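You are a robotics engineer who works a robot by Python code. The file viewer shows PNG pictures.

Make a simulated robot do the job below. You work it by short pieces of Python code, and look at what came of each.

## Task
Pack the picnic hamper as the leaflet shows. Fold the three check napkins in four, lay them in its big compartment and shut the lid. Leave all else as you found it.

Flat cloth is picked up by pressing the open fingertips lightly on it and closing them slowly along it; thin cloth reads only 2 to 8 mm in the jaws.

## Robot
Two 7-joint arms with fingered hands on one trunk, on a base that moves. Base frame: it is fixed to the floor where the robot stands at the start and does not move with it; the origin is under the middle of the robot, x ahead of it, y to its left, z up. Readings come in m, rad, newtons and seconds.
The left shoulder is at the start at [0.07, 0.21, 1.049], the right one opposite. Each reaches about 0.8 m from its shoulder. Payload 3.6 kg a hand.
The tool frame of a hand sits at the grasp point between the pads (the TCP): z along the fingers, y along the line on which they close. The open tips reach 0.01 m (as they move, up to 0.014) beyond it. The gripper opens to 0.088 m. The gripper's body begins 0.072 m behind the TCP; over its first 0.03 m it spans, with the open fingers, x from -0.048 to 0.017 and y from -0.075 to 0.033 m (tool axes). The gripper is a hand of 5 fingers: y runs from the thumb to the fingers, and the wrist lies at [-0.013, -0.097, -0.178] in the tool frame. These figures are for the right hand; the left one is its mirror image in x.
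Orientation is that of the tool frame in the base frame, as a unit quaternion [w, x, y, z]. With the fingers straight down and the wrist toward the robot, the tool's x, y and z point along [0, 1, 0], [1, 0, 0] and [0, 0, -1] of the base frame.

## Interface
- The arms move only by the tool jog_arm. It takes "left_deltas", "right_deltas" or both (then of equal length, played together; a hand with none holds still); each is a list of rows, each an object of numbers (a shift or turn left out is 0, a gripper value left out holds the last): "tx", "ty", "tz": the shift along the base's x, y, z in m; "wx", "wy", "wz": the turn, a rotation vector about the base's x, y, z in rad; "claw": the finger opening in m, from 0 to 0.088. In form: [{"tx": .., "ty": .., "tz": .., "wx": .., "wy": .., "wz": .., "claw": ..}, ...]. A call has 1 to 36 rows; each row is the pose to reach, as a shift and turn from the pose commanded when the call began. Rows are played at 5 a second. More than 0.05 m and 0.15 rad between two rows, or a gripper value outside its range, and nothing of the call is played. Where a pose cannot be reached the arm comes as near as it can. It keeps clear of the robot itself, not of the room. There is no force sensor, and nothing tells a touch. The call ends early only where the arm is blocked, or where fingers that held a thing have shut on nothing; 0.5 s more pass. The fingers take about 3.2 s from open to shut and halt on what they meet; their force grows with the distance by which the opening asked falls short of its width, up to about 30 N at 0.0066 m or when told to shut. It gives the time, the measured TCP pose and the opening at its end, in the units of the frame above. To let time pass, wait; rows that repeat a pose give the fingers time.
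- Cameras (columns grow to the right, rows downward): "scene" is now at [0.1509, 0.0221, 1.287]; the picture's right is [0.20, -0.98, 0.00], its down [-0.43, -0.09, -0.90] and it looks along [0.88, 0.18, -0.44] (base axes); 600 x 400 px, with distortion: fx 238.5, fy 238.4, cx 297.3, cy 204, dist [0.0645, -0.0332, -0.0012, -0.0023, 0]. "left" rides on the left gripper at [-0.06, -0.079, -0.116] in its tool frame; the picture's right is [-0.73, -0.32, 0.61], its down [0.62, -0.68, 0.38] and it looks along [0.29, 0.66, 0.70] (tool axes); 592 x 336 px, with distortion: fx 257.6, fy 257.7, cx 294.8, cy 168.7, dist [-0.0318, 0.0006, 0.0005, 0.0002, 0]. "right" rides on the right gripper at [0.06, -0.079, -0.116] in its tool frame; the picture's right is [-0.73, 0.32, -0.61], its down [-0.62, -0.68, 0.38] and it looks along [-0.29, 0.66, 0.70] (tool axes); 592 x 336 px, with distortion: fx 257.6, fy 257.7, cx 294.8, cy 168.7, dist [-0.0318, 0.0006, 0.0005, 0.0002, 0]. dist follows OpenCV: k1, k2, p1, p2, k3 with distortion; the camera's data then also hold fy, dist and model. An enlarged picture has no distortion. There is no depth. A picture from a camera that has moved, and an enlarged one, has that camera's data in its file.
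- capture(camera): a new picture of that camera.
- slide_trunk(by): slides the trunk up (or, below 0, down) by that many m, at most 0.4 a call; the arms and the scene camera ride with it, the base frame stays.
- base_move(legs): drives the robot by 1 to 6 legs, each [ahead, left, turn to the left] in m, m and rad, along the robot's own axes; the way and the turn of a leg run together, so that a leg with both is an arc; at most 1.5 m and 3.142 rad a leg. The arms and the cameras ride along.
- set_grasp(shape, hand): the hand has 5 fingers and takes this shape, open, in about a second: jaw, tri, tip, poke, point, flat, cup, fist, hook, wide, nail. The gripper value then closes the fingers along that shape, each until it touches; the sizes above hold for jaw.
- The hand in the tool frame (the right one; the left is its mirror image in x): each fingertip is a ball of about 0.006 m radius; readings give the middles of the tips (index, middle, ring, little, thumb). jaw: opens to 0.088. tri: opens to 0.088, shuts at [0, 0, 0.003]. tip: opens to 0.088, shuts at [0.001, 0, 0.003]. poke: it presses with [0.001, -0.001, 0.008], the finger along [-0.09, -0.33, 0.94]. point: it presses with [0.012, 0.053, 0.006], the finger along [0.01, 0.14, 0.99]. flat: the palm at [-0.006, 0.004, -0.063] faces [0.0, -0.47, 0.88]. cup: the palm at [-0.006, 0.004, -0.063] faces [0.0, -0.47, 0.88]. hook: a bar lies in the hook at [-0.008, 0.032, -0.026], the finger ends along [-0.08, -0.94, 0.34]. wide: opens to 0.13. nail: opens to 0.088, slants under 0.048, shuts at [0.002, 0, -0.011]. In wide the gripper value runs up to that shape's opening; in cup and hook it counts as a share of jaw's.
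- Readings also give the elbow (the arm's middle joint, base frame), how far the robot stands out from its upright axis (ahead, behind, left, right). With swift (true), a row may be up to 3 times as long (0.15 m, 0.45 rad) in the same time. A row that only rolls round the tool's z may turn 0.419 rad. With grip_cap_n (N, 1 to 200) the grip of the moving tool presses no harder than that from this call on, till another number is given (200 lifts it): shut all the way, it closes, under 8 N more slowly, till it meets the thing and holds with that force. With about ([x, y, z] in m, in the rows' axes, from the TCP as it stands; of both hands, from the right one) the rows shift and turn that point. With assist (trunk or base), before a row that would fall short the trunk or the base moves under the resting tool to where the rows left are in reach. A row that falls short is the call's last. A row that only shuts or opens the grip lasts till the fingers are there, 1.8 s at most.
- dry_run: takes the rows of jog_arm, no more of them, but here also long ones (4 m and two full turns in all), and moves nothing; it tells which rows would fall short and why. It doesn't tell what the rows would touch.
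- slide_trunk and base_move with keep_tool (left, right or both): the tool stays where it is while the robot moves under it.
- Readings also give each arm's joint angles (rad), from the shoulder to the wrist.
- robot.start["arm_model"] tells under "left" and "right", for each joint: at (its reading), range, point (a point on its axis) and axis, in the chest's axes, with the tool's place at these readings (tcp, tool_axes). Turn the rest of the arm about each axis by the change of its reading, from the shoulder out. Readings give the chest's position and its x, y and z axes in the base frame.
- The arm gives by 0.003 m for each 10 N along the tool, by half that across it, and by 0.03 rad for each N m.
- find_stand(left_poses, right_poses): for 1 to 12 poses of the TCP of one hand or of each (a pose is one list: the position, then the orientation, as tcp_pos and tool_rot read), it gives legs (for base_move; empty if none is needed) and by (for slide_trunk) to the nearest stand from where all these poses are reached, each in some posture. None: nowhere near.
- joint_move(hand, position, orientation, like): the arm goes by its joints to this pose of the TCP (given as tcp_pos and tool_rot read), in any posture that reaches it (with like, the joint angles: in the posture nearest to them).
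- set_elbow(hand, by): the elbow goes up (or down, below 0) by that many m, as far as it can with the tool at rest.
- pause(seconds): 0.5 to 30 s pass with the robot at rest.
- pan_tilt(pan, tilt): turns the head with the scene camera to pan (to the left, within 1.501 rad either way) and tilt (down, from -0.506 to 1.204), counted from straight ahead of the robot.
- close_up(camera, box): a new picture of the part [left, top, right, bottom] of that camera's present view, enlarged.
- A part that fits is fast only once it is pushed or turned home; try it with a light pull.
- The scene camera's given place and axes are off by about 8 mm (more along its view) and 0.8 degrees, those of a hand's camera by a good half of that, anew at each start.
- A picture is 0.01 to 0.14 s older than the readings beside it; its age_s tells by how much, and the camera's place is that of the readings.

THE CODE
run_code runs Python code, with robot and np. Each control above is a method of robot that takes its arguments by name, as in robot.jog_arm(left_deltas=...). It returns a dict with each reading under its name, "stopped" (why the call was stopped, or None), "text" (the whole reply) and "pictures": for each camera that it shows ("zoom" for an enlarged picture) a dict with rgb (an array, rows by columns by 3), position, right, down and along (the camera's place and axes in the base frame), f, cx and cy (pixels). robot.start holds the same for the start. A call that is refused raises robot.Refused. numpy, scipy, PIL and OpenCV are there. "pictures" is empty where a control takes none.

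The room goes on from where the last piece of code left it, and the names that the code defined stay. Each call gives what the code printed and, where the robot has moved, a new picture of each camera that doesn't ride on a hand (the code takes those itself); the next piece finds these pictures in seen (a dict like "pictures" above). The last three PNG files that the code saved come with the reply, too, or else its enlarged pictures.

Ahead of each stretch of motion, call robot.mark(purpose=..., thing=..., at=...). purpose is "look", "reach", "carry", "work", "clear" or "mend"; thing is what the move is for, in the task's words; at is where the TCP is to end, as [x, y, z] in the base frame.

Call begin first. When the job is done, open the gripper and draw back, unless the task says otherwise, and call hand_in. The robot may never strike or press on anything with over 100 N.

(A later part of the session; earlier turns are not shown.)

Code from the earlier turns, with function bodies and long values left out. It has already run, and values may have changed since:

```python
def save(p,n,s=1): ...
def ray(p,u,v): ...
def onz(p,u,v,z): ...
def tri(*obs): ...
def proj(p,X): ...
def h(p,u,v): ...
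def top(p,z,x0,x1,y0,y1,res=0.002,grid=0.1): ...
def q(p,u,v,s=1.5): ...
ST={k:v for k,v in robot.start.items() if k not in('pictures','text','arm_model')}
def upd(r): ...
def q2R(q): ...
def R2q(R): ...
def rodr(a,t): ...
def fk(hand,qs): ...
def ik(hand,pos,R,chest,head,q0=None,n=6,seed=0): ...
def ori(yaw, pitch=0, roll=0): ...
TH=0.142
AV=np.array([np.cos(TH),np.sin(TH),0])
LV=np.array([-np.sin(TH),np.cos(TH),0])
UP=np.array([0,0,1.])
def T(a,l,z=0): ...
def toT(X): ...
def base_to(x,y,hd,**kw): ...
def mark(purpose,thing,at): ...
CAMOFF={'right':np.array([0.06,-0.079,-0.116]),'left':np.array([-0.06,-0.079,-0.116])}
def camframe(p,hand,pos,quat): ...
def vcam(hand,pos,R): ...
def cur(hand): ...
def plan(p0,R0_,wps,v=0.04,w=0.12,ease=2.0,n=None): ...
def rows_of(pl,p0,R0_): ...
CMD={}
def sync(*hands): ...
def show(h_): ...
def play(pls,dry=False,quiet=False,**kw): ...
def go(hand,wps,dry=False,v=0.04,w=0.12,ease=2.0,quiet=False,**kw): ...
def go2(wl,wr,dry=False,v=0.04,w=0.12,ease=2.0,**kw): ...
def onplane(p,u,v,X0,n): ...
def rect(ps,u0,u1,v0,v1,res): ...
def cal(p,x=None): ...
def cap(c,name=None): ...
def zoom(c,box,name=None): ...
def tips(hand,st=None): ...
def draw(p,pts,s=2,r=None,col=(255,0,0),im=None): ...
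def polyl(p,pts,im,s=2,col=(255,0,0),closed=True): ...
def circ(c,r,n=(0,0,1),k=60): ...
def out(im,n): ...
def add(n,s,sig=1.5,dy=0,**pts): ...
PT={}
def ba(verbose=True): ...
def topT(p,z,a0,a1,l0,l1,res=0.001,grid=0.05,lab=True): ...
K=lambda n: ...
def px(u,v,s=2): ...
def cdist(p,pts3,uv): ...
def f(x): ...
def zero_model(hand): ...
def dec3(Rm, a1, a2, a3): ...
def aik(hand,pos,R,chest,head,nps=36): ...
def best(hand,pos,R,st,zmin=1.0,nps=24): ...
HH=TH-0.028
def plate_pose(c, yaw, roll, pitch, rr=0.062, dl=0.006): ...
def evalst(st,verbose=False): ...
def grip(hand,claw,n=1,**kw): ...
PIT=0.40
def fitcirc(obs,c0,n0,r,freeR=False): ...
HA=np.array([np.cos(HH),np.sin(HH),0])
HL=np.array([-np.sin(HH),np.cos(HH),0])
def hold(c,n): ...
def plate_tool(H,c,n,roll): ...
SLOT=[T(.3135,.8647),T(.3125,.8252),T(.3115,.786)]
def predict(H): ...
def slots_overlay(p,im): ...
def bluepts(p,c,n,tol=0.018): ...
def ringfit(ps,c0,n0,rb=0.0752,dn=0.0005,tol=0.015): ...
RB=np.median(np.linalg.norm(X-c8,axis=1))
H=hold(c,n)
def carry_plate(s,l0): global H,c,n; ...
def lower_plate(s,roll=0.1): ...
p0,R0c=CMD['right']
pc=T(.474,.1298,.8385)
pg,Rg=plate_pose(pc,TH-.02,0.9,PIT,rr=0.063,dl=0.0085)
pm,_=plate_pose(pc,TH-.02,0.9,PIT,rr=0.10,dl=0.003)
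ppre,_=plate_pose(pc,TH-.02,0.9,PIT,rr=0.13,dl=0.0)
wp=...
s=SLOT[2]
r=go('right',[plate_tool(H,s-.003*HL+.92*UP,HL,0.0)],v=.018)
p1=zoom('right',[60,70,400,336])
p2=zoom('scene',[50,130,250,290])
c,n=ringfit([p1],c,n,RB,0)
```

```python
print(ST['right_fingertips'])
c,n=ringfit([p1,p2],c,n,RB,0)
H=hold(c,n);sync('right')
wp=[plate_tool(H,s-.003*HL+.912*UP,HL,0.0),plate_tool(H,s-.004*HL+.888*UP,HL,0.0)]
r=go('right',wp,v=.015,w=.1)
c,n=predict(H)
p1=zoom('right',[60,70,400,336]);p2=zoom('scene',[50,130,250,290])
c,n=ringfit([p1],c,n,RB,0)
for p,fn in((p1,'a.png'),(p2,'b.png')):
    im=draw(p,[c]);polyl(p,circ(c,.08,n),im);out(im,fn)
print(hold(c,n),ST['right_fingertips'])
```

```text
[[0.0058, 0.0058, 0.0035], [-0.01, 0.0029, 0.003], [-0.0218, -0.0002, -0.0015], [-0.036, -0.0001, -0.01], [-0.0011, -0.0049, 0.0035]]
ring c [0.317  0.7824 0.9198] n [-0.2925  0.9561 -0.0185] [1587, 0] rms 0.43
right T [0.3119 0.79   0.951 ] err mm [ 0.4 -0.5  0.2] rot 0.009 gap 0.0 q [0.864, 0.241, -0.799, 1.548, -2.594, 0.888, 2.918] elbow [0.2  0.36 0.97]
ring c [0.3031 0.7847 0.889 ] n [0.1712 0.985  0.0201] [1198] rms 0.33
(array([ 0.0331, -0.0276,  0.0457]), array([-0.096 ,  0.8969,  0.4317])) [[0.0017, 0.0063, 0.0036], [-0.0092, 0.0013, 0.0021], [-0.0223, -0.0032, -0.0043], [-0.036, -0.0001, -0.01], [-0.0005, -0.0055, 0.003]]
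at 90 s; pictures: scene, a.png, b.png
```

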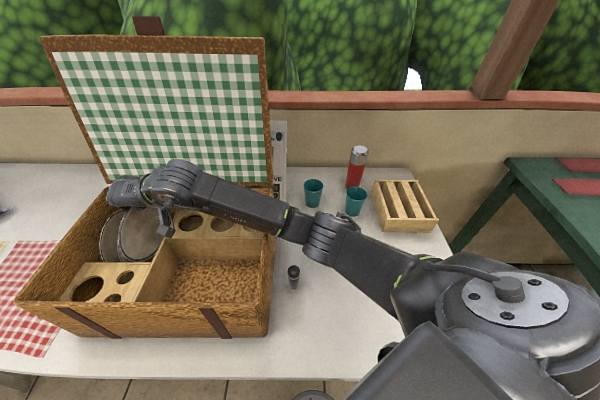

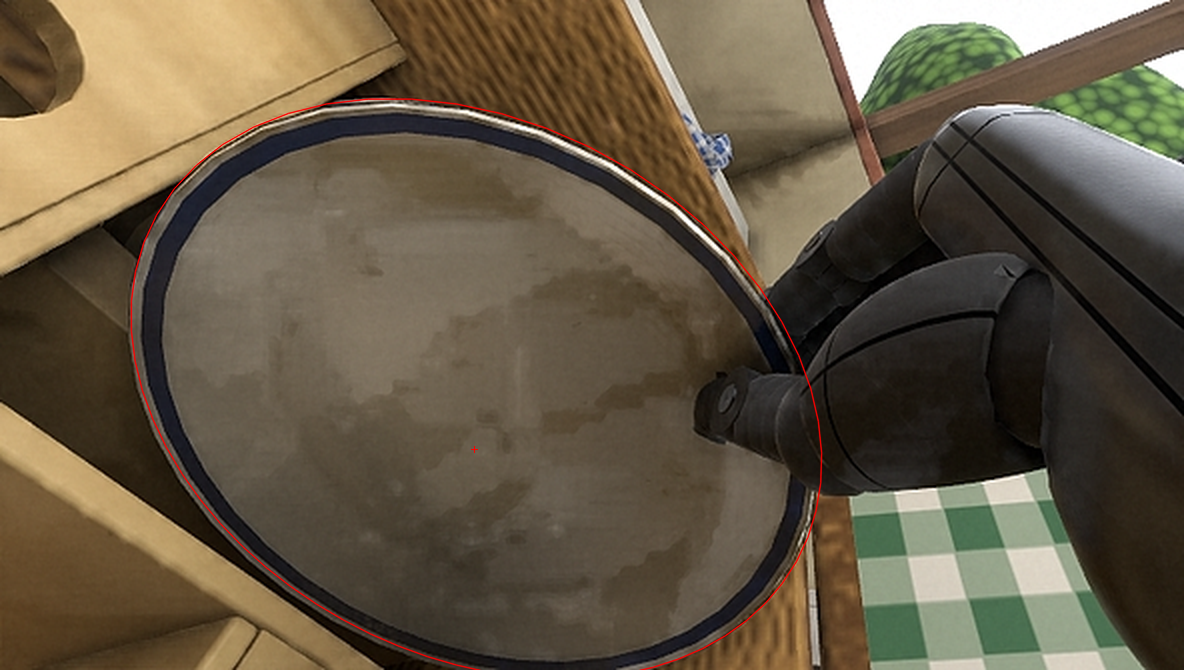

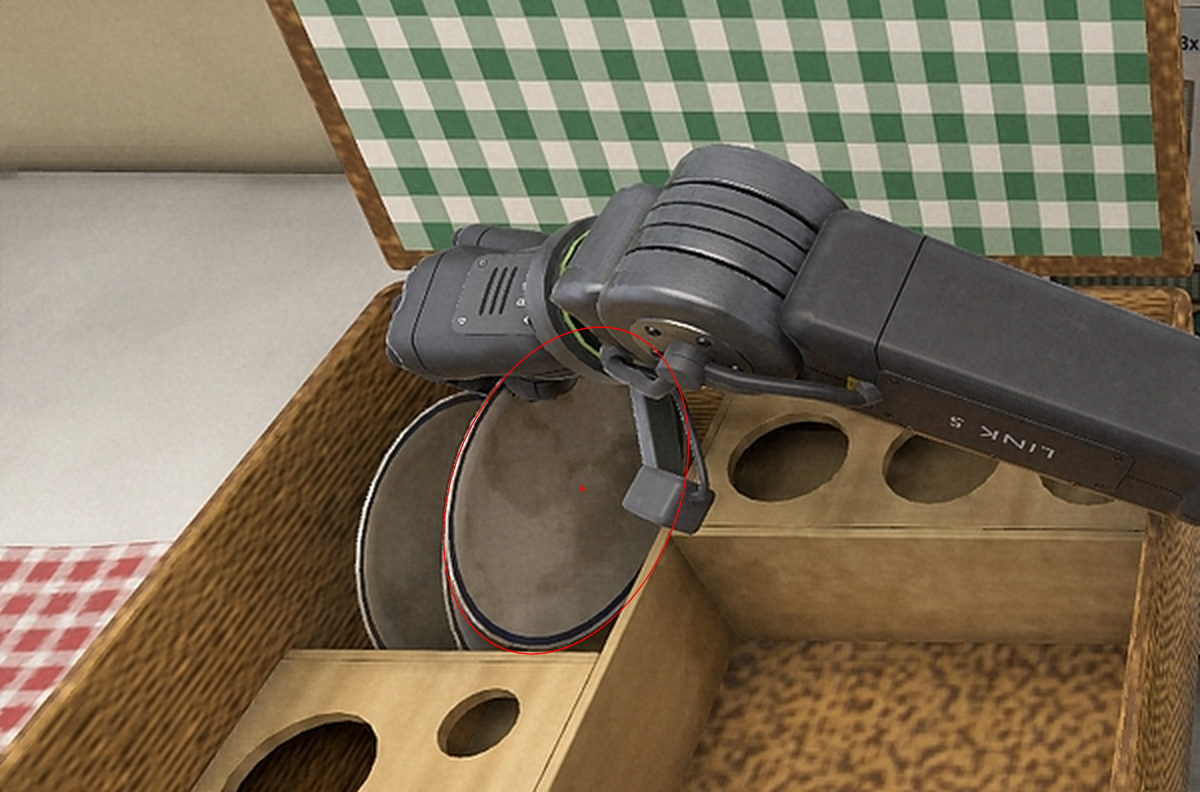

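```python
H=hold(c,n)
def sols(hand,p,R,nps=72): return aik(hand,p,R,np.array(ST['chest position']),ST['robot x, y, heading'][2],nps)
for roll in(-.1,0,.1,.2):
    p_,R_=plate_tool(H,s-.008*HL+.8455*UP,HL,roll)
    print(roll,toT(p_),'cam',toT(p_+R_.apply(CAMOFF['right'])),'wrist',toT(p_+R_.apply([-.013,-.097,-.178])))
    o=sorted([x for x in sols('right',p_,R_) if x[1][5]>0 and x[1][6]>0],key=lambda x:x[2][2])
    print([(round(float(x[2][2]),2),round(float(x[1][4]),2),round(float(x[1][6]),2)) for x in o])
```

```text
-0.1 [0.3177 0.786  0.9075] cam [0.2405 0.6615 0.95  ] wrist [0.2879 0.6242 1.0266]
[(0.92, -2.57, 2.1), (0.92, -2.61, 2.04), (0.92, -2.53, 2.16), (0.92, -2.65, 1.99), (0.92, -2.49, 2.21), (0.92, -2.69, 1.93), (0.93, -2.46, 2.27), (0.93, -2.73, 1.87), (0.93, -2.43, 2.32), (0.94, -2.4, 2.38), (0.94, -2.37, 2.43), (0.95, -2.34, 2.49), (0.96, -2.31, 2.54), (0.97, -2.29, 2.6), (0.98, -2.27, 2.66), (0.99, -2.25, 2.72), (1.01, -2.24, 2.78), (1.02, -2.23, 2.85), (1.03, -2.23, 2.92), (1.05, -2.23, 3.0)]
0 [0.3115 0.7862 0.9078] cam [0.2304 0.6617 0.9428] wrist [0.2699 0.6247 1.0238]
[(0.91, -2.64, 2.06), (0.91, -2.68, 2.0), (0.91, -2.61, 2.12), (0.91, -2.71, 1.93), (0.91, -2.58, 2.18), (0.92, -2.75, 1.87), (0.92, -2.55, 2.24), (0.92, -2.78, 1.81), (0.92, -2.52, 2.3), (0.93, -2.5, 2.36), (0.94, -2.48, 2.43), (0.94, -2.46, 2.49), (0.95, -2.44, 2.56), (0.96, -2.43, 2.62), (0.97, -2.42, 2.69), (0.99, -2.41, 2.76), (1.0, -2.41, 2.84), (1.01, -2.41, 2.92)]
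0.1 [0.3053 0.7864 0.9075] cam [0.2211 0.662  0.9345] wrist [0.2523 0.6252 1.0192]
[(0.9, -2.71, 2.01), (0.9, -2.74, 1.94), (0.9, -2.69, 2.08), (0.91, -2.77, 1.88), (0.91, -2.66, 2.14), (0.91, -2.8, 1.81), (0.91, -2.64, 2.21), (0.91, -2.83, 1.74), (0.91, -2.62, 2.28), (0.92, -2.6, 2.35), (0.93, -2.59, 2.42), (0.94, -2.58, 2.49), (0.95, -2.57, 2.56), (0.96, -2.56, 2.64), (0.97, -2.56, 2.72), (0.98, -2.56, 2.8), (0.99, -2.57, 2.88), (1.01, -2.58, 2.97)]
0.2 [0.2991 0.7866 0.9066] cam [0.2126 0.6622 0.9254] wrist [0.2352 0.6257 1.0129]
[(0.9, -2.78, 1.96), (0.9, -2.76, 2.03), (0.9, -2.8, 1.88), (0.9, -2.75, 2.1), (0.9, -2.82, 1.81), (0.9, -2.73, 2.17), (0.9, -2.85, 1.74), (0.91, -2.72, 2.25), (0.91, -2.71, 2.32), (0.92, -2.7, 2.4), (0.93, -2.69, 2.48), (0.94, -2.69, 2.56), (0.95, -2.69, 2.64), (0.96, -2.69, 2.73), (0.97, -2.7, 2.82), (0.99, -2.71, 2.91)]
at 90 s; pictures: none, as the robot has not moved
```

```python
sync('right')
r=go('right',[plate_tool(H,s-.005*HL+.883*UP,HL,-0.07),plate_tool(H,s-.007*HL+.868*UP,HL,-0.1)],v=.012,w=.08)
c,n=predict(H)
p1=zoom('right',[60,70,400,336]);p2=zoom('scene',[50,130,290,290])
c,n=ringfit([p1],c,n,RB,0)
for p,fn in((p1,'a.png'),(p2,'b.png')):
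    im=draw(p,[c]);polyl(p,circ(c,.08,n),im);out(im,fn)
print(hold(c,n),ST['right_fingertips'])
```

```text
right T [0.318  0.787  0.9297] err mm [ 0.2  0.  -0.3] rot 0.004 gap 0.0 q [0.867, 0.271, -0.792, 1.456, -2.309, 0.808, 2.588] elbow [0.21 0.35 0.97]
ring c [0.2746 0.7197 0.8814] n [ 0.8558  0.5112 -0.0795] [680] rms 0.82
(array([ 0.0644, -0.0678, -0.0041]), array([-0.782 ,  0.2063,  0.5882])) [[0.0046, 0.0074, 0.0039], [-0.0098, 0.003, 0.0036], [-0.0217, -0.0026, -0.0028], [-0.036, -0.0001, -0.01], [0.001, -0.004, 0.0029]]
at 91 s; pictures: scene, a.png, b.png
```

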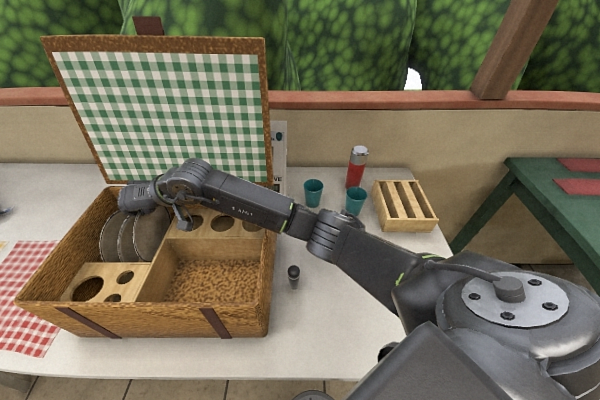

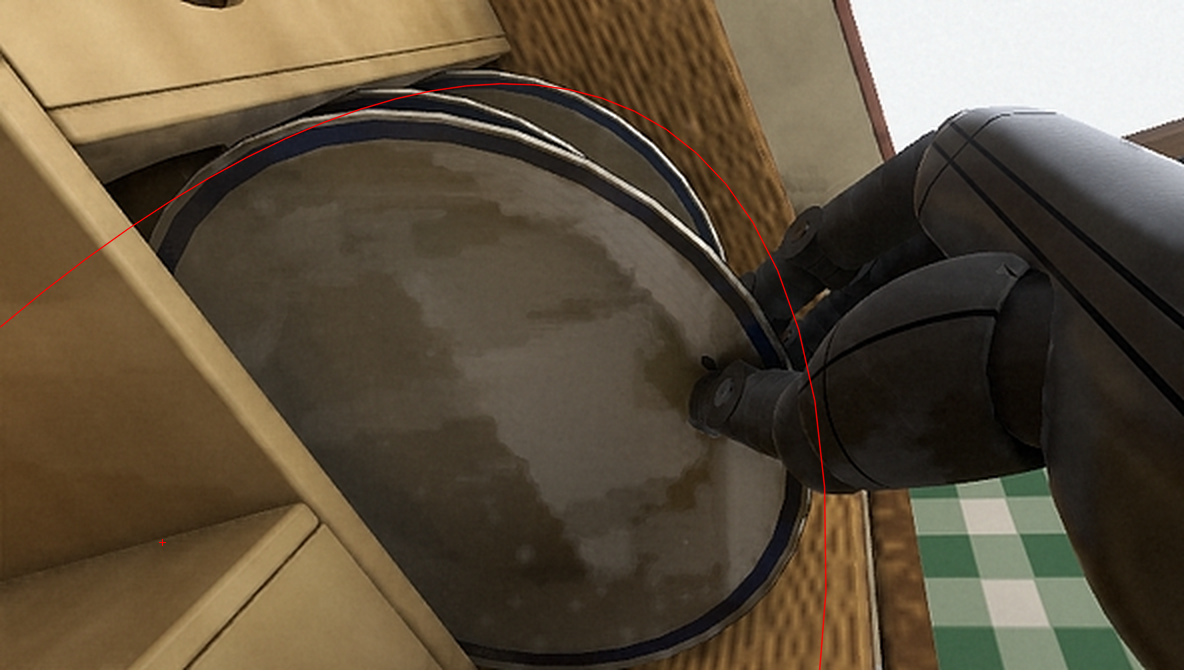

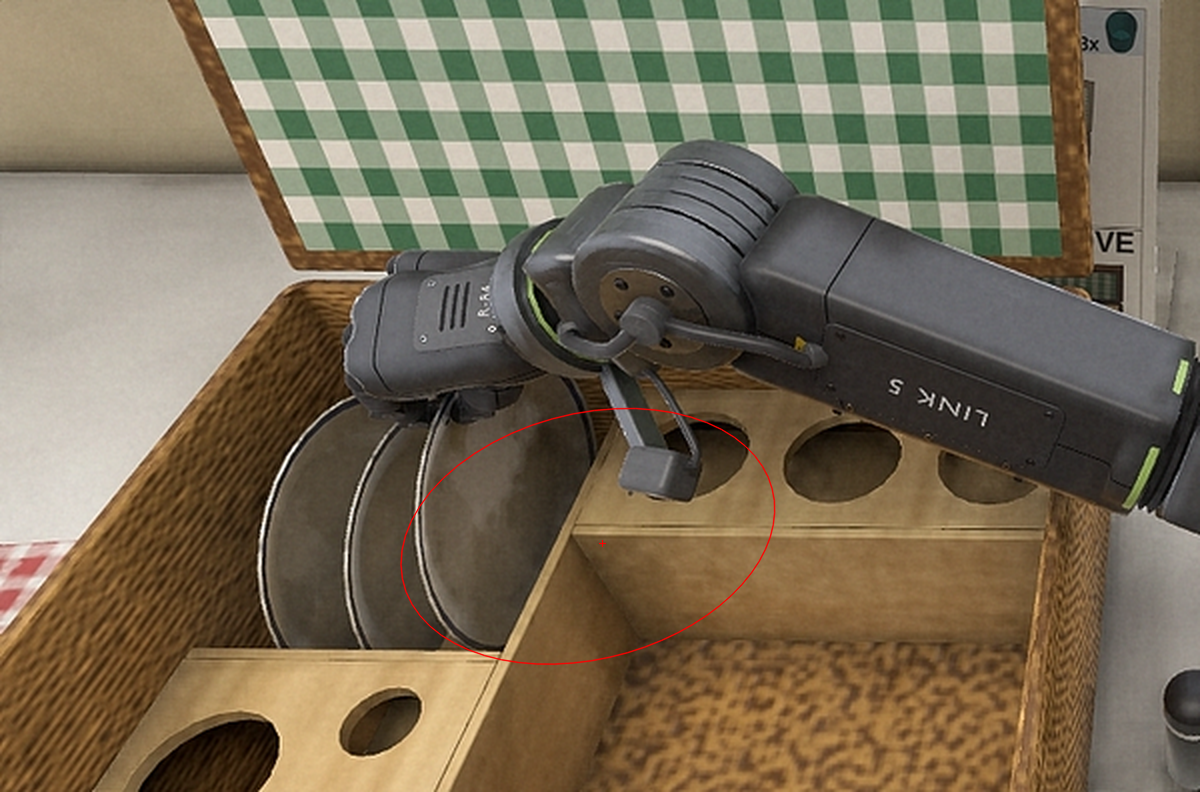

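```python
r=upd(robot.set_elbow(hand='right',by=0.04));sync('right');show('right')
p0,R0c=CMD['right']
r=go('right',[(p0-.021*UP-.001*HL,R0c)],v=.012)
p0,R0c=CMD['right']
mark('clear','plate',p0+.1*UP-.05*HL);grip('right',0.02)
r=go('right',[(p0+.035*UP-.014*HL,R0c,.02,.02),(p0+.11*UP-.05*HL-.01*HA,R0c,.03)])
save(zoom('scene',[50,150,250,300]),'b.png',2)
```

```text
right T [0.3177 0.7873 0.9295] err mm [0. 0. 0.] rot 0.0 gap 0.0 q [1.021, 0.38, -1.058, 1.456, -2.241, 0.663, 2.777] elbow [0.24 0.34 1.01]
right T [0.3181 0.7864 0.9091] err mm [0.4 0.2 0.6] rot 0.002 gap 0.0 q [0.962, 0.361, -1.019, 1.433, -2.258, 0.648, 2.723] elbow [0.23 0.34 0.99]
grip None 0.0194 [[0.0049, 0.0167, 0.0039], [-0.01, 0.0168, 0.004], [-0.0224, 0.016, -0.0002], [-0.0344, 0.0179, -0.0095], [-0.0002, -0.0169, 0.0031]]
right T [0.3061 0.7364 1.019 ] err mm [-0.2 -0.2  0.5] rot 0.002 gap 0.0286 q [1.075, 0.517, -0.93, 1.742, -2.19, 0.901, 2.873] elbow [0.26 0.3  1.03]
at 97 s; pictures: scene, b.png
```

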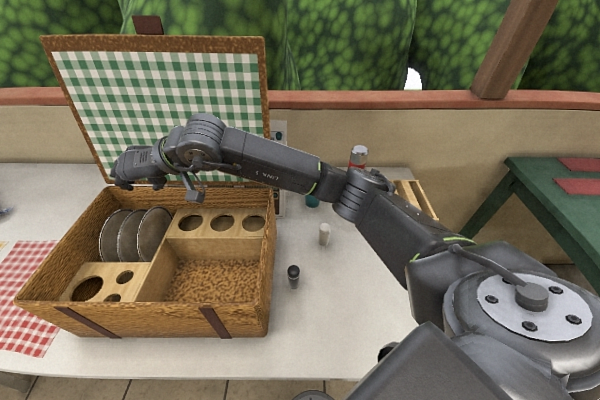

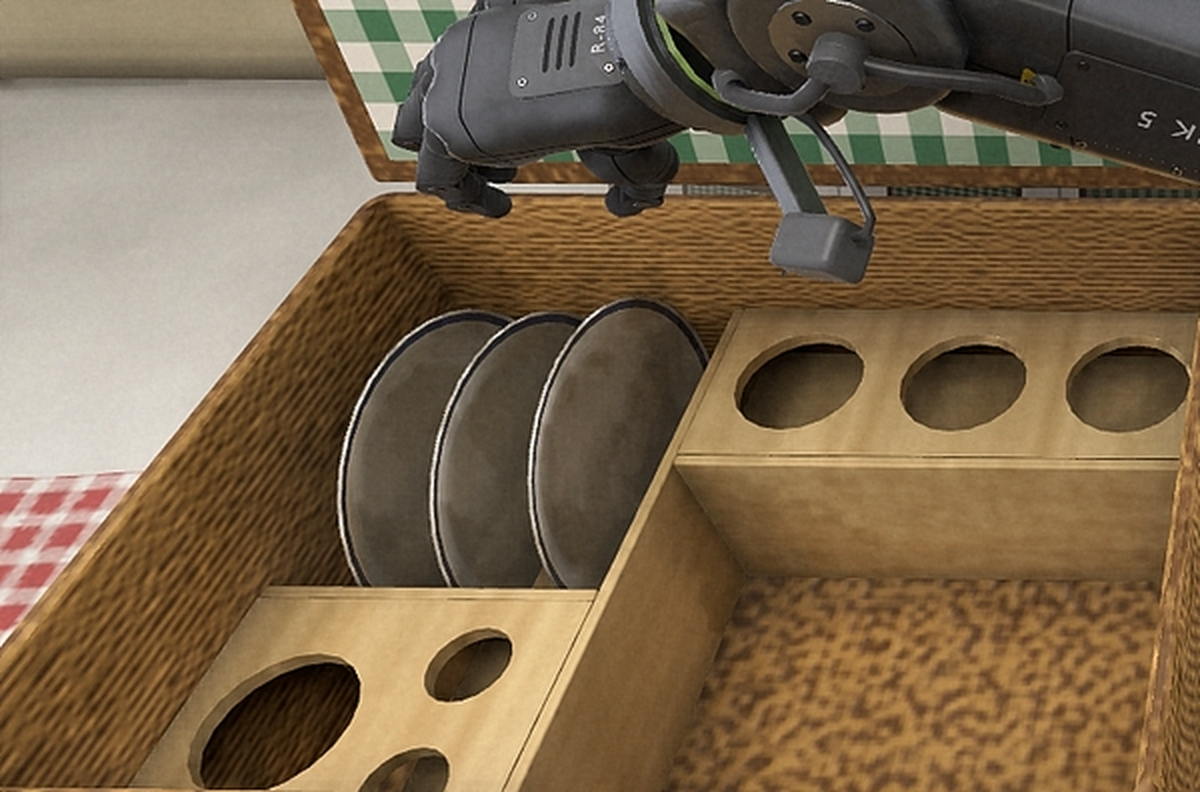

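```python
pS=zoom('scene',[50,150,250,300],'S12');pR=zoom('right',[0,60,300,336],'R12')
pts={0:[(475,311),(420,328),(378,370),(350,430),(338,490),(343,545),(357,583)],1:[(550,313),(500,330),(462,375),(438,435),(429,490),(433,545),(446,584)],2:[(640,298),(595,312),(558,360),(535,420),(527,475),(532,530),(555,584),(690,322),(708,355)]}
im=draw(pS,[PT['h1'],PT['h2'],PT['h3'],PT['sb'],PT['tj']]);im2=draw(pR,[PT['h1'],PT['sb'],PT['tj'],PT['wj']])
for i in range(3):
    cc=SLOT[i]-.008*HL+.842*UP
    polyl(pS,circ(cc,.08,HL),im);polyl(pR,circ(cc,.08,HL),im2)
out(im,'a.png');out(im2,'b.png')
```

```text
at 97 s; pictures: a.png, b.png
```

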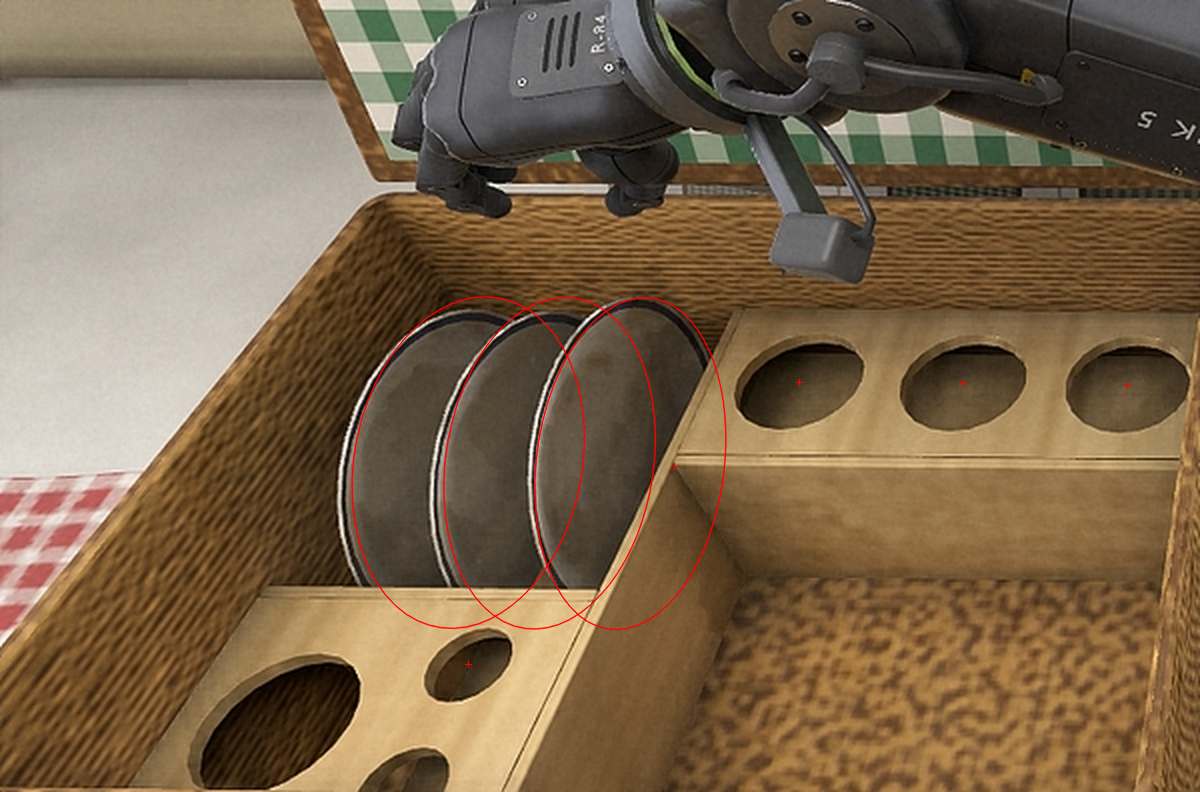

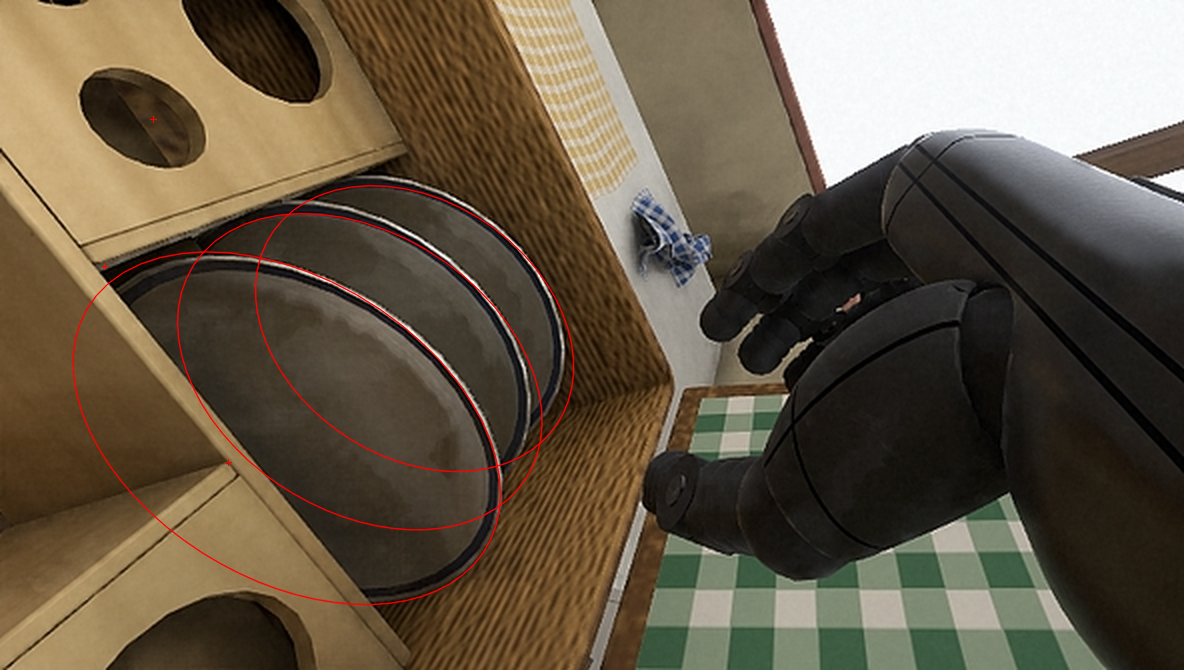

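```python
mark('reach','cup',T(.5162,.371,.82))
r=upd(robot.set_grasp(shape='tri',hand='right'));print(r['stopped'],ST['right_fingertips'],ST['right_finger_gap'])
save(zoom('scene',[70,110,230,220]),'a.png',2);save(cap('right'),'b.png',2)
```

```text
None [[0.0076, 0.05, 0.0032], [-0.0067, 0.0488, 0.0041], [-0.0206, -0.0052, -0.0421], [-0.0301, -0.0073, -0.0484], [-0.0005, -0.0493, 0.0023]] 0.0877
at 98 s; pictures: scene, a.png, b.png
```

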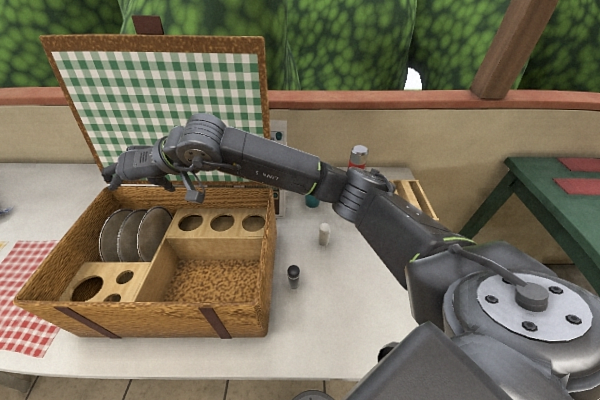

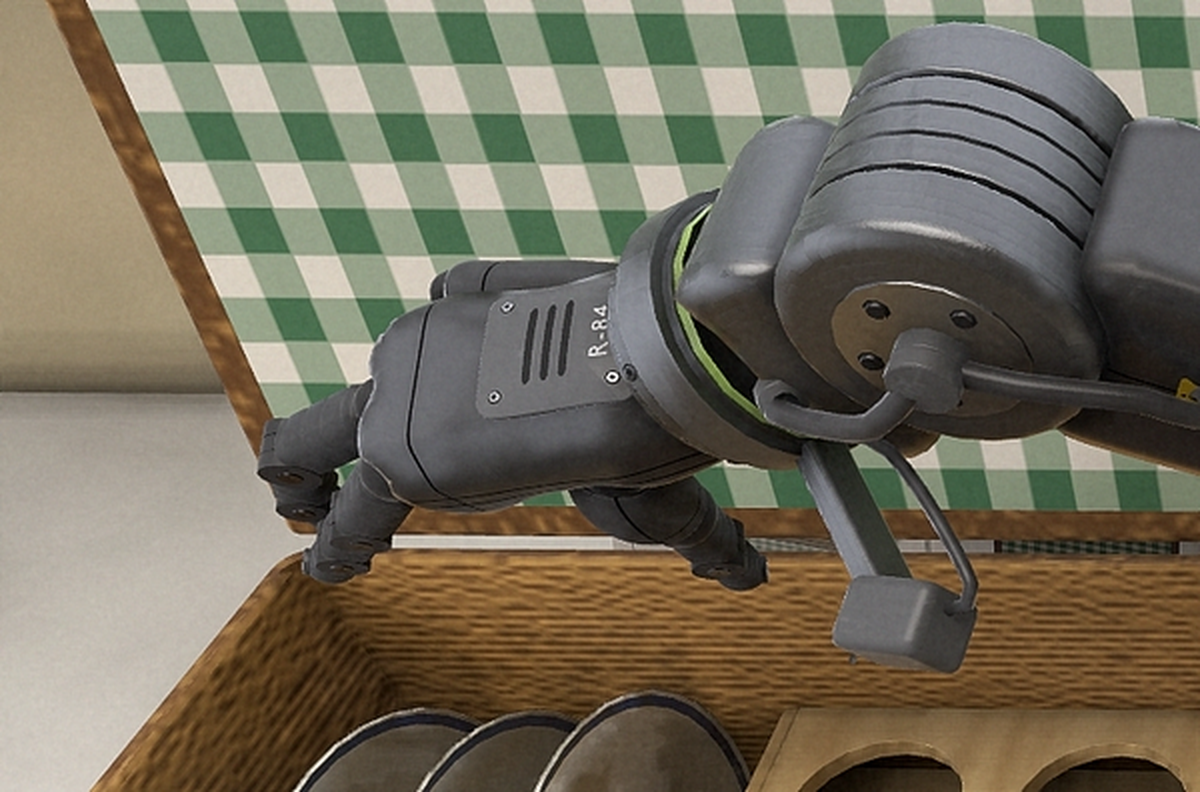

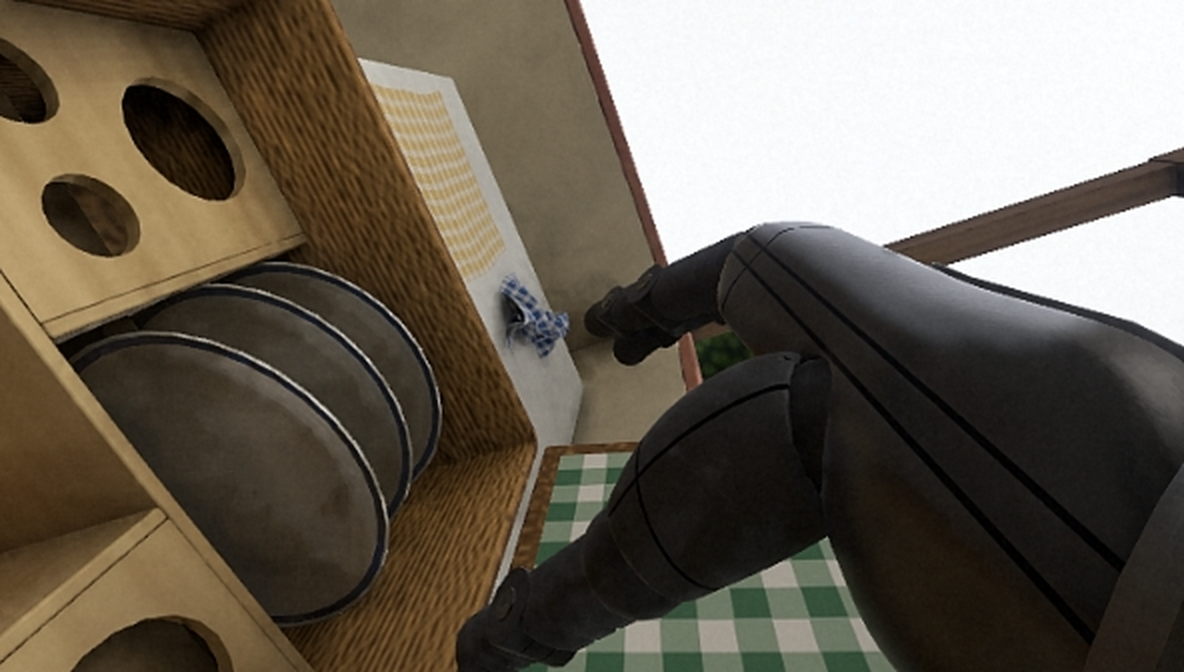

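```python
def info(name,p,R,hand='right',zmin=1.03,br=-1):
    o=[x for x in sols(hand,p,R,48) if x[1][5]*br>0 and x[2][2]>zmin]
    print(name,toT(p).round(3),*( (round(o[0][0],2),o[0][1].round(2),toT(o[0][2]).round(2)) if o else ('none',)));return o
for k,y in(('c2',.5),('c3',.5),('c1',.3),('salt',1.0),('pep',1.0),('fl',.2),('fl',.6)):
    p=PT[k]-.012*UP
    for dz in(0,.18): info(k+' yaw%.1f'%y,p+dz*UP,ori(TH+y))
for k,y in(('h1',.9),('h2',.9),('h3',.8),('sb',1.57),('fh',.8),('fh',1.0)):
    p=PT[k].copy();p[2]=.9
    for dz in(0,.14): info(k,p+dz*UP,ori(HH+y))
```

```text
c2 yaw0.5 [0.516 0.371 0.82 ] 0.75 [ 1.21  1.17 -1.56  1.44  1.09 -0.66  0.62] [0.24 0.12 1.1 ]
c2 yaw0.5 [0.516 0.371 1.   ] 0.44 [ 1.87  1.24 -1.87  1.56  1.38 -0.98  0.5 ] [0.23 0.1  1.18]
c3 yaw0.5 [0.476 0.238 0.82 ] 0.9 [ 1.04  1.52 -1.51  1.61  1.26 -0.49  0.39] [0.18 0.04 1.13]
c3 yaw0.5 [0.476 0.238 1.   ] 0.66 [ 0.21  1.84 -0.37  1.73  1.66 -0.75  0.24] [0.15 0.03 1.22]
c1 yaw0.3 [0.161 0.095 0.826] 0.12 [ 0.08  2.15 -1.78  2.39 -1.17 -0.8   2.84] [0.11 0.03 1.29]
c1 yaw0.3 [0.161 0.095 1.006] none
salt yaw1.0 [0.349 0.349 0.816] 0.49 [ 1.43  1.52 -1.96  2.02  1.09 -0.47  0.33] [0.18 0.04 1.13]
salt yaw1.0 [0.349 0.349 0.996] 0.35 [ 0.02  2.18 -0.33  2.16  2.04 -0.37 -0.08] [0.14 0.07 1.32]
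pep yaw1.0 [0.219 0.437 0.816] 0.1 [-1.03  2.46  0.12  2.41 -0.15 -0.75  2.24] [0.26 0.23 1.25]
pep yaw1.0 [0.219 0.437 0.996] none
fl yaw0.2 [0.598 0.219 0.901] 0.69 [ 1.55  1.27 -1.8   1.09  1.48 -0.72  0.32] [0.23 0.1  1.14]
fl yaw0.2 [0.598 0.219 1.081] 0.47 [ 2.13  0.29  2.02  1.04 -1.84 -0.95 -0.93] [0.24 0.31 1.29]
fl yaw0.6 [0.598 0.219 0.901] 0.65 [ 1.59  1.21 -1.92  0.88  2.1  -0.74 -0.53] [0.24 0.11 1.14]
fl yaw0.6 [0.598 0.219 1.081] 0.36 [-0.79  2.11  0.46  0.81  2.42 -0.98 -0.54] [0.23 0.13 1.25]
h1 [0.343 0.704 0.9  ] 0.56 [ 1.64  0.44 -1.9   1.48  1.09 -0.86  1.03] [0.27 0.34 1.16]
h1 [0.343 0.704 1.04 ] 0.5 [ 2.    0.42 -1.99  1.48  1.5  -0.92  0.87] [0.25 0.33 1.26]
h2 [0.341 0.623 0.9  ] 0.53 [ 1.75  0.68 -2.04  1.77  1.02 -0.81  1.13] [0.28 0.27 1.18]
h2 [0.341 0.623 1.04 ] 0.47 [ 2.06  0.69 -2.01  1.78  1.42 -0.94  0.91] [0.26 0.25 1.26]
h3 [0.339 0.541 0.9  ] 0.5 [ 1.75  0.94 -2.03  2.01  0.9  -0.9   1.2 ] [0.27 0.19 1.17]
h3 [0.339 0.541 1.04 ] 0.38 [ 2.14  0.94 -2.04  2.01  1.34 -1.03  0.99] [0.25 0.17 1.25]
sb [0.193 0.797 0.9  ] 0.59 [ 1.54  0.19 -1.76  1.4   1.34 -0.76  0.39] [0.24 0.42 1.13]
sb [0.193 0.797 1.04 ] 0.56 [ 1.88  0.18 -1.79  1.4   1.72 -0.85  0.3 ] [0.23 0.41 1.24]
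fh [0.167 0.861 0.9  ] 0.22 [ 1.49 -0.18 -1.71  1.1   0.93 -1.18  1.29] [0.17 0.5  1.12]
fh [0.167 0.861 1.04 ] 0.21 [ 1.88 -0.19 -1.79  1.1   1.37 -1.2   1.22] [0.16 0.5  1.23]
fh [0.167 0.861 0.9  ] 0.28 [ 1.44 -0.12 -1.63  1.14  0.91 -1.11  1.06] [0.18 0.49 1.11]
fh [0.167 0.861 1.04 ] 0.27 [ 1.84 -0.13 -1.72  1.15  1.35 -1.13  1.01] [0.18 0.49 1.22]
at 98 s; pictures: none, as the robot has not moved
```

```python
def bestb(p,R,st,zmin=1.03,nps=18):
    o=[s for s in aik('right',p,R,T(st[0],st[1],st[3]),TH+st[2],nps) if s[2][2]>zmin and s[1][5]<0 and abs(s[1][2]+1.6)<1.1];return o[0][0] if o else -1
def ev2(st):
    o={}
    for k,ys in(('c2',[.5]),('c3',[.5]),('c1',[.3,.9,1.4]),('salt',[.9,1.4]),('pep',[.9,1.5]),('fl',[.2])):
        p=PT[k]-.012*UP;o[k]=max(min(bestb(p+dz*UP,ori(TH+y),st) for dz in(0,.19)) for y in ys)
    for k,y in(('h1',.9),('h3',.8),('sb',1.57),('fh',.9)):
        p=PT[k].copy();p[2]=.9;o[k]=min(bestb(p+dz*UP,ori(HH+y),st) for dz in(0,.2 if k=='fh' else .14))
    return {k:round(float(v),2) for k,v in o.items()}
for st in[(-.2,.4,.6,1.15),(-.2,.4,.6,1.25),(-.2,.45,.6,1.15),(-.2,.5,.4,1.15),(-.2,.5,.4,1.22),(-.2,.55,.3,1.15),(-.2,.55,.3,1.22),(-.24,.5,.5,1.2),(-.26,.45,.6,1.18),(-.2,.6,.2,1.18)]:
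    print(st,ev2(st))
```

```text
(-0.2, 0.4, 0.6, 1.15) {'c2': 0.39, 'c3': -1.0, 'c1': -1.0, 'salt': -1.0, 'pep': 0.08, 'fl': 0.22, 'h1': 0.49, 'h3': 0.31, 'sb': 0.56, 'fh': 0.2}
(-0.2, 0.4, 0.6, 1.25) {'c2': 0.56, 'c3': 0.71, 'c1': 0.11, 'salt': 0.09, 'pep': 0.1, 'fl': 0.38, 'h1': 0.55, 'h3': 0.41, 'sb': 0.54, 'fh': 0.19}
(-0.2, 0.45, 0.6, 1.15) {'c2': 0.44, 'c3': 0.2, 'c1': -1.0, 'salt': 0.33, 'pep': -1.0, 'fl': 0.27, 'h1': 0.45, 'h3': 0.37, 'sb': 0.62, 'fh': 0.32}
(-0.2, 0.5, 0.4, 1.15) {'c2': 0.43, 'c3': 0.28, 'c1': 0.1, 'salt': 0.31, 'pep': 0.15, 'fl': 0.37, 'h1': 0.55, 'h3': 0.4, 'sb': 0.6, 'fh': 0.26}
(-0.2, 0.5, 0.4, 1.22) {'c2': 0.55, 'c3': 0.42, 'c1': 0.22, 'salt': 0.44, 'pep': 0.15, 'fl': 0.43, 'h1': 0.54, 'h3': 0.45, 'sb': 0.59, 'fh': 0.28}
(-0.2, 0.55, 0.3, 1.15) {'c2': 0.44, 'c3': 0.37, 'c1': 0.21, 'salt': 0.42, 'pep': 0.22, 'fl': -1.0, 'h1': 0.55, 'h3': 0.45, 'sb': 0.62, 'fh': 0.26}
(-0.2, 0.55, 0.3, 1.22) {'c2': 0.56, 'c3': 0.57, 'c1': 0.26, 'salt': 0.56, 'pep': 0.22, 'fl': -1.0, 'h1': 0.57, 'h3': 0.47, 'sb': 0.59, 'fh': 0.31}
(-0.24, 0.5, 0.5, 1.2) {'c2': 0.58, 'c3': 0.44, 'c1': 0.18, 'salt': 0.57, 'pep': 0.15, 'fl': -1.0, 'h1': 0.45, 'h3': 0.47, 'sb': 0.63, 'fh': 0.38}
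(-0.26, 0.45, 0.6, 1.18) {'c2': 0.55, 'c3': 0.42, 'c1': 0.11, 'salt': 0.54, 'pep': 0.13, 'fl': -1.0, 'h1': 0.44, 'h3': 0.45, 'sb': 0.63, 'fh': 0.41}
(-0.2, 0.6, 0.2, 1.18) {'c2': 0.49, 'c3': 0.53, 'c1': 0.29, 'salt': 0.47, 'pep': 0.31, 'fl': -1.0, 'h1': 0.55, 'h3': 0.53, 'sb': 0.63, 'fh': 0.29}
at 98 s; pictures: none, as the robot has not moved
```

```python
def chest():return np.array(ST['chest position']),ST['robot x, y, heading'][2]
def simj(hand,q0,q1,n=9):
    ch,hd=chest();Rc=rodr([0,0,1],hd)
    for t in np.linspace(0,1,n):
        a,b,pts=fk(hand,np.array(q0)*(1-t)+np.array(q1)*t);Rm=Rc@b;p=Rc@a+ch
        print(round(t,2),'tcp',toT(p).round(3),'fing',toT(p+Rm@[0,.055,0]).round(3),'cam',toT(p+Rm@CAMOFF[hand]).round(3),'wr',toT(Rc@pts[5]+ch).round(3),'el',toT(Rc@pts[3]+ch).round(2))
pj,Rj=T(.44,.33,.98),ori(TH+.72)
o=info('t',pj,Rj,zmin=1.12);qj=o[0][1]
simj('right',ST['right_joint angles'],qj,11)
```

```text
t [0.44 0.33 0.98] 0.64 [-0.22  1.86  0.03  1.88  1.6  -0.67  0.3 ] [0.18 0.05 1.23]
0.0 tcp [0.307 0.734 1.02 ] fing [0.294 0.784 1.04 ] cam [0.229 0.609 1.062] wr [0.276 0.572 1.138] el [0.26 0.3  1.03]
0.1 tcp [0.31  0.697 1.008] fing [0.296 0.742 1.035] cam [0.253 0.56  1.045] wr [0.315 0.52  1.107] el [0.25 0.25 1.01]
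0.2 tcp [0.328 0.655 1.015] fing [0.318 0.695 1.052] cam [0.275 0.514 1.035] wr [0.344 0.464 1.082] el [0.24 0.2  1.01]
0.3 tcp [0.364 0.607 1.031] fing [0.362 0.641 1.074] cam [0.296 0.471 1.033] wr [0.363 0.407 1.064] el [0.23 0.15 1.01]
0.4 tcp [0.411 0.552 1.044] fing [0.417 0.58  1.091] cam [0.319 0.43  1.038] wr [0.374 0.353 1.057] el [0.21 0.11 1.02]
0.5 tcp [0.458 0.491 1.049] fing [0.473 0.516 1.096] cam [0.341 0.393 1.046] wr [0.379 0.305 1.06 ] el [0.2  0.08 1.04]
0.6 tcp [0.495 0.432 1.044] fing [0.519 0.455 1.087] cam [0.361 0.361 1.056] wr [0.38  0.267 1.072] el [0.18 0.05 1.08]
0.7 tcp [0.515 0.381 1.03 ] fing [0.547 0.405 1.068] cam [0.373 0.335 1.065] wr [0.38  0.242 1.092] el [0.18 0.03 1.11]
0.8 tcp [0.512 0.345 1.012] fing [0.551 0.372 1.04 ] cam [0.375 0.32  1.074] wr [0.379 0.232 1.115] el [0.17 0.03 1.15]
0.9 tcp [0.487 0.328 0.994] fing [0.53  0.359 1.009] cam [0.364 0.316 1.083] wr [0.378 0.237 1.138] el [0.17 0.03 1.19]
1.0 tcp [0.44 0.33 0.98] fing [0.481 0.366 0.98 ] cam [0.341 0.323 1.096] wr [0.375 0.257 1.158] el [0.18 0.05 1.23]
at 98 s; pictures: none, as the robot has not moved
```

```python
NS=(-.2,.51,.38,1.23)
def solsS(hand,p,R,st,nps=48): return aik(hand,p,R,T(st[0],st[1],st[3]),TH+st[2],nps)
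def simjS(hand,q0,q1,st,n=9):
    ch=T(st[0],st[1],st[3]);Rc=rodr([0,0,1],TH+st[2])
    for t in np.linspace(0,1,n):
        a,b,pts=fk(hand,np.array(q0)*(1-t)+np.array(q1)*t);Rm=Rc@b;p=Rc@a+ch
        print(round(t,2),'tcp',toT(p).round(3),'fing',toT(p+Rm@[0,.055,0]).round(3),'cam',toT(p+Rm@CAMOFF[hand]).round(3),'wr',toT(Rc@pts[5]+ch).round(3),'el',toT(Rc@pts[3]+ch).round(2))
p0,R0c=cur('right')
o=[x for x in solsS('right',p0,R0c,NS) if x[1][5]>0];o.sort(key=lambda x:np.abs(x[1]-ST['right_joint angles']).sum());q0=o[0][1];print(q0)
for y in(.3,.8,1.2):
  for dz in(-.012,.08,.19):
    o=[x for x in solsS('right',PT['c1']+dz*UP,ori(TH+y),NS) if x[1][5]<0]
    print(y,dz,[(round(float(x[0]),2),x[1].round(1).tolist(),toT(x[2]).round(2).tolist()) for x in o[:1]])
o=[x for x in solsS('right',PT['c1']+.10*UP,ori(TH+.8),NS) if x[1][5]<0]
simjS('right',q0,o[0][1],NS,11)
```

```text
[ 0.8475  0.4935 -0.9206  1.7919 -2.1072  0.803   2.5882]
0.3 -0.012 [(0.31, [-0.8, 0.3, 1.0, 1.9, 1.2, -1.1, -0.7], [-0.2, 0.17, 1.01])]
0.3 0.08 [(0.31, [0.8, 2.3, -1.9, 2.1, -2.3, -0.1, -2.6], [-0.09, 0.05, 1.34])]
0.3 0.19 [(0.27, [2.7, 0.5, 1.7, 2.2, -1.6, -1.0, -2.7], [0.11, 0.21, 1.45])]
0.8 -0.012 [(0.27, [0.5, 1.9, -1.8, 1.8, -2.4, -0.5, -2.7], [0.02, 0.04, 1.28])]
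0.8 0.08 [(0.34, [0.2, 2.1, -1.6, 2.0, -2.4, -0.6, -2.7], [0.02, 0.07, 1.37])]
0.8 0.19 [(0.22, [2.7, 0.6, 1.7, 2.1, -2.0, -1.1, -2.8], [0.1, 0.19, 1.44])]
1.2 -0.012 [(0.26, [1.4, 2.0, -2.3, 1.6, 2.6, -0.7, -2.0], [-0.05, 0.03, 1.22])]
1.2 0.08 [(0.38, [1.3, 2.2, -1.9, 1.8, 2.4, -0.9, -1.7], [-0.1, 0.04, 1.27])]
1.2 0.19 [(0.22, [1.2, 2.3, -1.6, 1.9, 2.4, -1.1, -1.5], [-0.14, 0.05, 1.29])]
0.0 tcp [0.306 0.737 1.019] fing [0.293 0.786 1.038] cam [0.229 0.612 1.061] wr [0.276 0.575 1.138] el [0.2  0.31 1.06]
0.1 tcp [0.351 0.677 0.973] fing [0.324 0.725 0.976] cam [0.278 0.545 0.997] wr [0.287 0.525 1.092] el [0.18 0.25 1.06]
0.2 tcp [0.38  0.612 0.941] fing [0.349 0.653 0.921] cam [0.322 0.472 0.961] wr [0.29  0.468 1.052] el [0.17 0.2  1.07]
0.3 tcp [0.389 0.547 0.918] fing [0.364 0.574 0.877] cam [0.353 0.403 0.952] wr [0.285 0.407 1.021] el [0.15 0.16 1.09]
0.4 tcp [0.381 0.484 0.902] fing [0.371 0.493 0.849] cam [0.363 0.345 0.964] wr [0.272 0.342 0.999] el [0.13 0.12 1.12]
0.5 tcp [0.356 0.421 0.89 ] fing [0.366 0.414 0.836] cam [0.347 0.302 0.985] wr [0.253 0.276 0.988] el [0.1  0.09 1.15]
0.6 tcp [0.319 0.357 0.881] fing [0.35  0.342 0.838] cam [0.307 0.267 1.004] wr [0.229 0.212 0.99 ] el [0.08 0.07 1.2 ]
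0.7 tcp [0.277 0.29  0.878] fing [0.323 0.278 0.851] cam [0.249 0.234 1.017] wr [0.2   0.151 1.004] el [0.06 0.05 1.24]
0.8 tcp [0.233 0.221 0.884] fing [0.287 0.222 0.873] cam [0.182 0.193 1.025] wr [0.168 0.097 1.031] el [0.04 0.05 1.29]
0.9 tcp [0.194 0.154 0.903] fing [0.244 0.175 0.902] cam [0.117 0.141 1.035] wr [0.135 0.052 1.069] el [0.02 0.06 1.34]
1.0 tcp [0.16  0.095 0.938] fing [0.199 0.134 0.938] cam [0.062 0.08  1.054] wr [0.102 0.017 1.116] el [0.   0.08 1.38]
at 98 s; pictures: none, as the robot has not moved
```

```python
pi_,Ri_=T(.31,.36,1.02),ori(TH+1.45,.5,-.3)
o=[x for x in sols('right',pi_,Ri_,48) if x[1][5]>0 and -2.8<x[1][4]<.5 and x[1][2]<0];o.sort(key=lambda x:x[2][2])
for x in o[::2]: print(round(x[0],2),x[1].round(2),toT(x[2]).round(2))
pj,Rj=PT['c2']+.10*UP-.02*LV-.02*AV,ori(TH+.5)
oj=[x for x in sols('right',pj,Rj,72) if x[1][5]<0 and x[1][4]>0];oj.sort(key=lambda x:abs(x[1][2]+1.4));qj=oj[0][1];print(qj,toT(oj[0][2]))
for x in(min(o,key=lambda x:abs(x[2][2]-1.05)),min(o,key=lambda x:abs(x[2][2]-1.15))):
    print(x[1]);simj('right',x[1],qj,7)
```

```text
0.02 [ 2.95  2.46 -2.4   2.35 -1.64  1.29  2.52] [0.07 0.08 0.92]
0.16 [ 2.72  2.29 -2.36  2.35 -1.56  1.04  2.53] [0.07 0.03 0.97]
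0.16 [ 2.42  2.13 -2.23  2.35 -1.46  0.8   2.51] [ 0.06 -0.    1.03]
0.16 [ 2.    2.01 -1.97  2.35 -1.31  0.56  2.43] [ 0.06 -0.02  1.09]
0.16 [ 1.42  1.96 -1.54  2.35 -1.01  0.33  2.2 ] [ 0.07 -0.03  1.16]
0.16 [ 0.85  2.02 -1.14  2.35 -0.1   0.19  1.36] [ 0.08 -0.01  1.23]
[ 1.2367  1.336  -1.2937  1.6679  1.1804 -0.9531  0.5283] [0.2187 0.0789 1.1235]
[ 2.2309  2.0634 -2.1189  2.3526 -1.3909  0.6768  2.4806]
0.0 tcp [0.31 0.36 1.02] fing [0.316 0.408 1.046] cam [0.205 0.258 1.064] wr [0.25  0.198 1.126] el [ 0.06 -0.02  1.06]
0.17 tcp [0.348 0.375 1.075] fing [0.352 0.416 1.112] cam [0.241 0.268 1.087] wr [0.28  0.195 1.138] el [ 0.08 -0.02  1.1 ]
0.33 tcp [0.41  0.377 1.12 ] fing [0.418 0.41  1.163] cam [0.286 0.288 1.11 ] wr [0.311 0.202 1.148] el [ 0.11 -0.01  1.12]
0.5 tcp [0.48  0.365 1.131] fing [0.497 0.392 1.175] cam [0.338 0.31  1.121] wr [0.342 0.218 1.152] el [0.14 0.01 1.14]
0.67 tcp [0.534 0.348 1.093] fing [0.565 0.371 1.132] cam [0.383 0.33  1.112] wr [0.37  0.241 1.149] el [0.17 0.03 1.15]
0.83 tcp [0.543 0.34  1.016] fing [0.588 0.362 1.04 ] cam [0.406 0.348 1.082] wr [0.396 0.267 1.135] el [0.2  0.05 1.14]
1.0 tcp [0.496 0.351 0.932] fing [0.544 0.377 0.932] cam [0.398 0.366 1.048] wr [0.417 0.294 1.11 ] el [0.22 0.08 1.12]
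[ 1.4151  1.9644 -1.5446  2.3526 -1.0109  0.3292  2.2042]
0.0 tcp [0.31 0.36 1.02] fing [0.316 0.408 1.046] cam [0.205 0.258 1.064] wr [0.25  0.198 1.126] el [ 0.07 -0.03  1.16]
0.17 tcp [0.368 0.379 1.058] fing [0.378 0.419 1.094] cam [0.25  0.284 1.076] wr [0.282 0.208 1.126] el [ 0.1  -0.02  1.16]
0.33 tcp [0.434 0.377 1.079] fing [0.451 0.41  1.119] cam [0.298 0.307 1.085] wr [0.313 0.22  1.126] el [ 0.13 -0.    1.16]
0.5 tcp [0.493 0.361 1.07 ] fing [0.519 0.389 1.109] cam [0.345 0.325 1.086] wr [0.343 0.236 1.125] el [0.15 0.01 1.15]
0.67 tcp [0.528 0.345 1.033] fing [0.566 0.368 1.065] cam [0.382 0.338 1.076] wr [0.37  0.253 1.122] el [0.18 0.03 1.14]
0.83 tcp [0.53  0.339 0.98 ] fing [0.576 0.362 0.998] cam [0.4   0.351 1.06 ] wr [0.395 0.273 1.117] el [0.2  0.06 1.13]
1.0 tcp [0.496 0.351 0.932] fing [0.544 0.377 0.932] cam [0.398 0.366 1.048] wr [0.417 0.294 1.11 ] el [0.22 0.08 1.12]
at 98 s; pictures: none, as the robot has not moved
```

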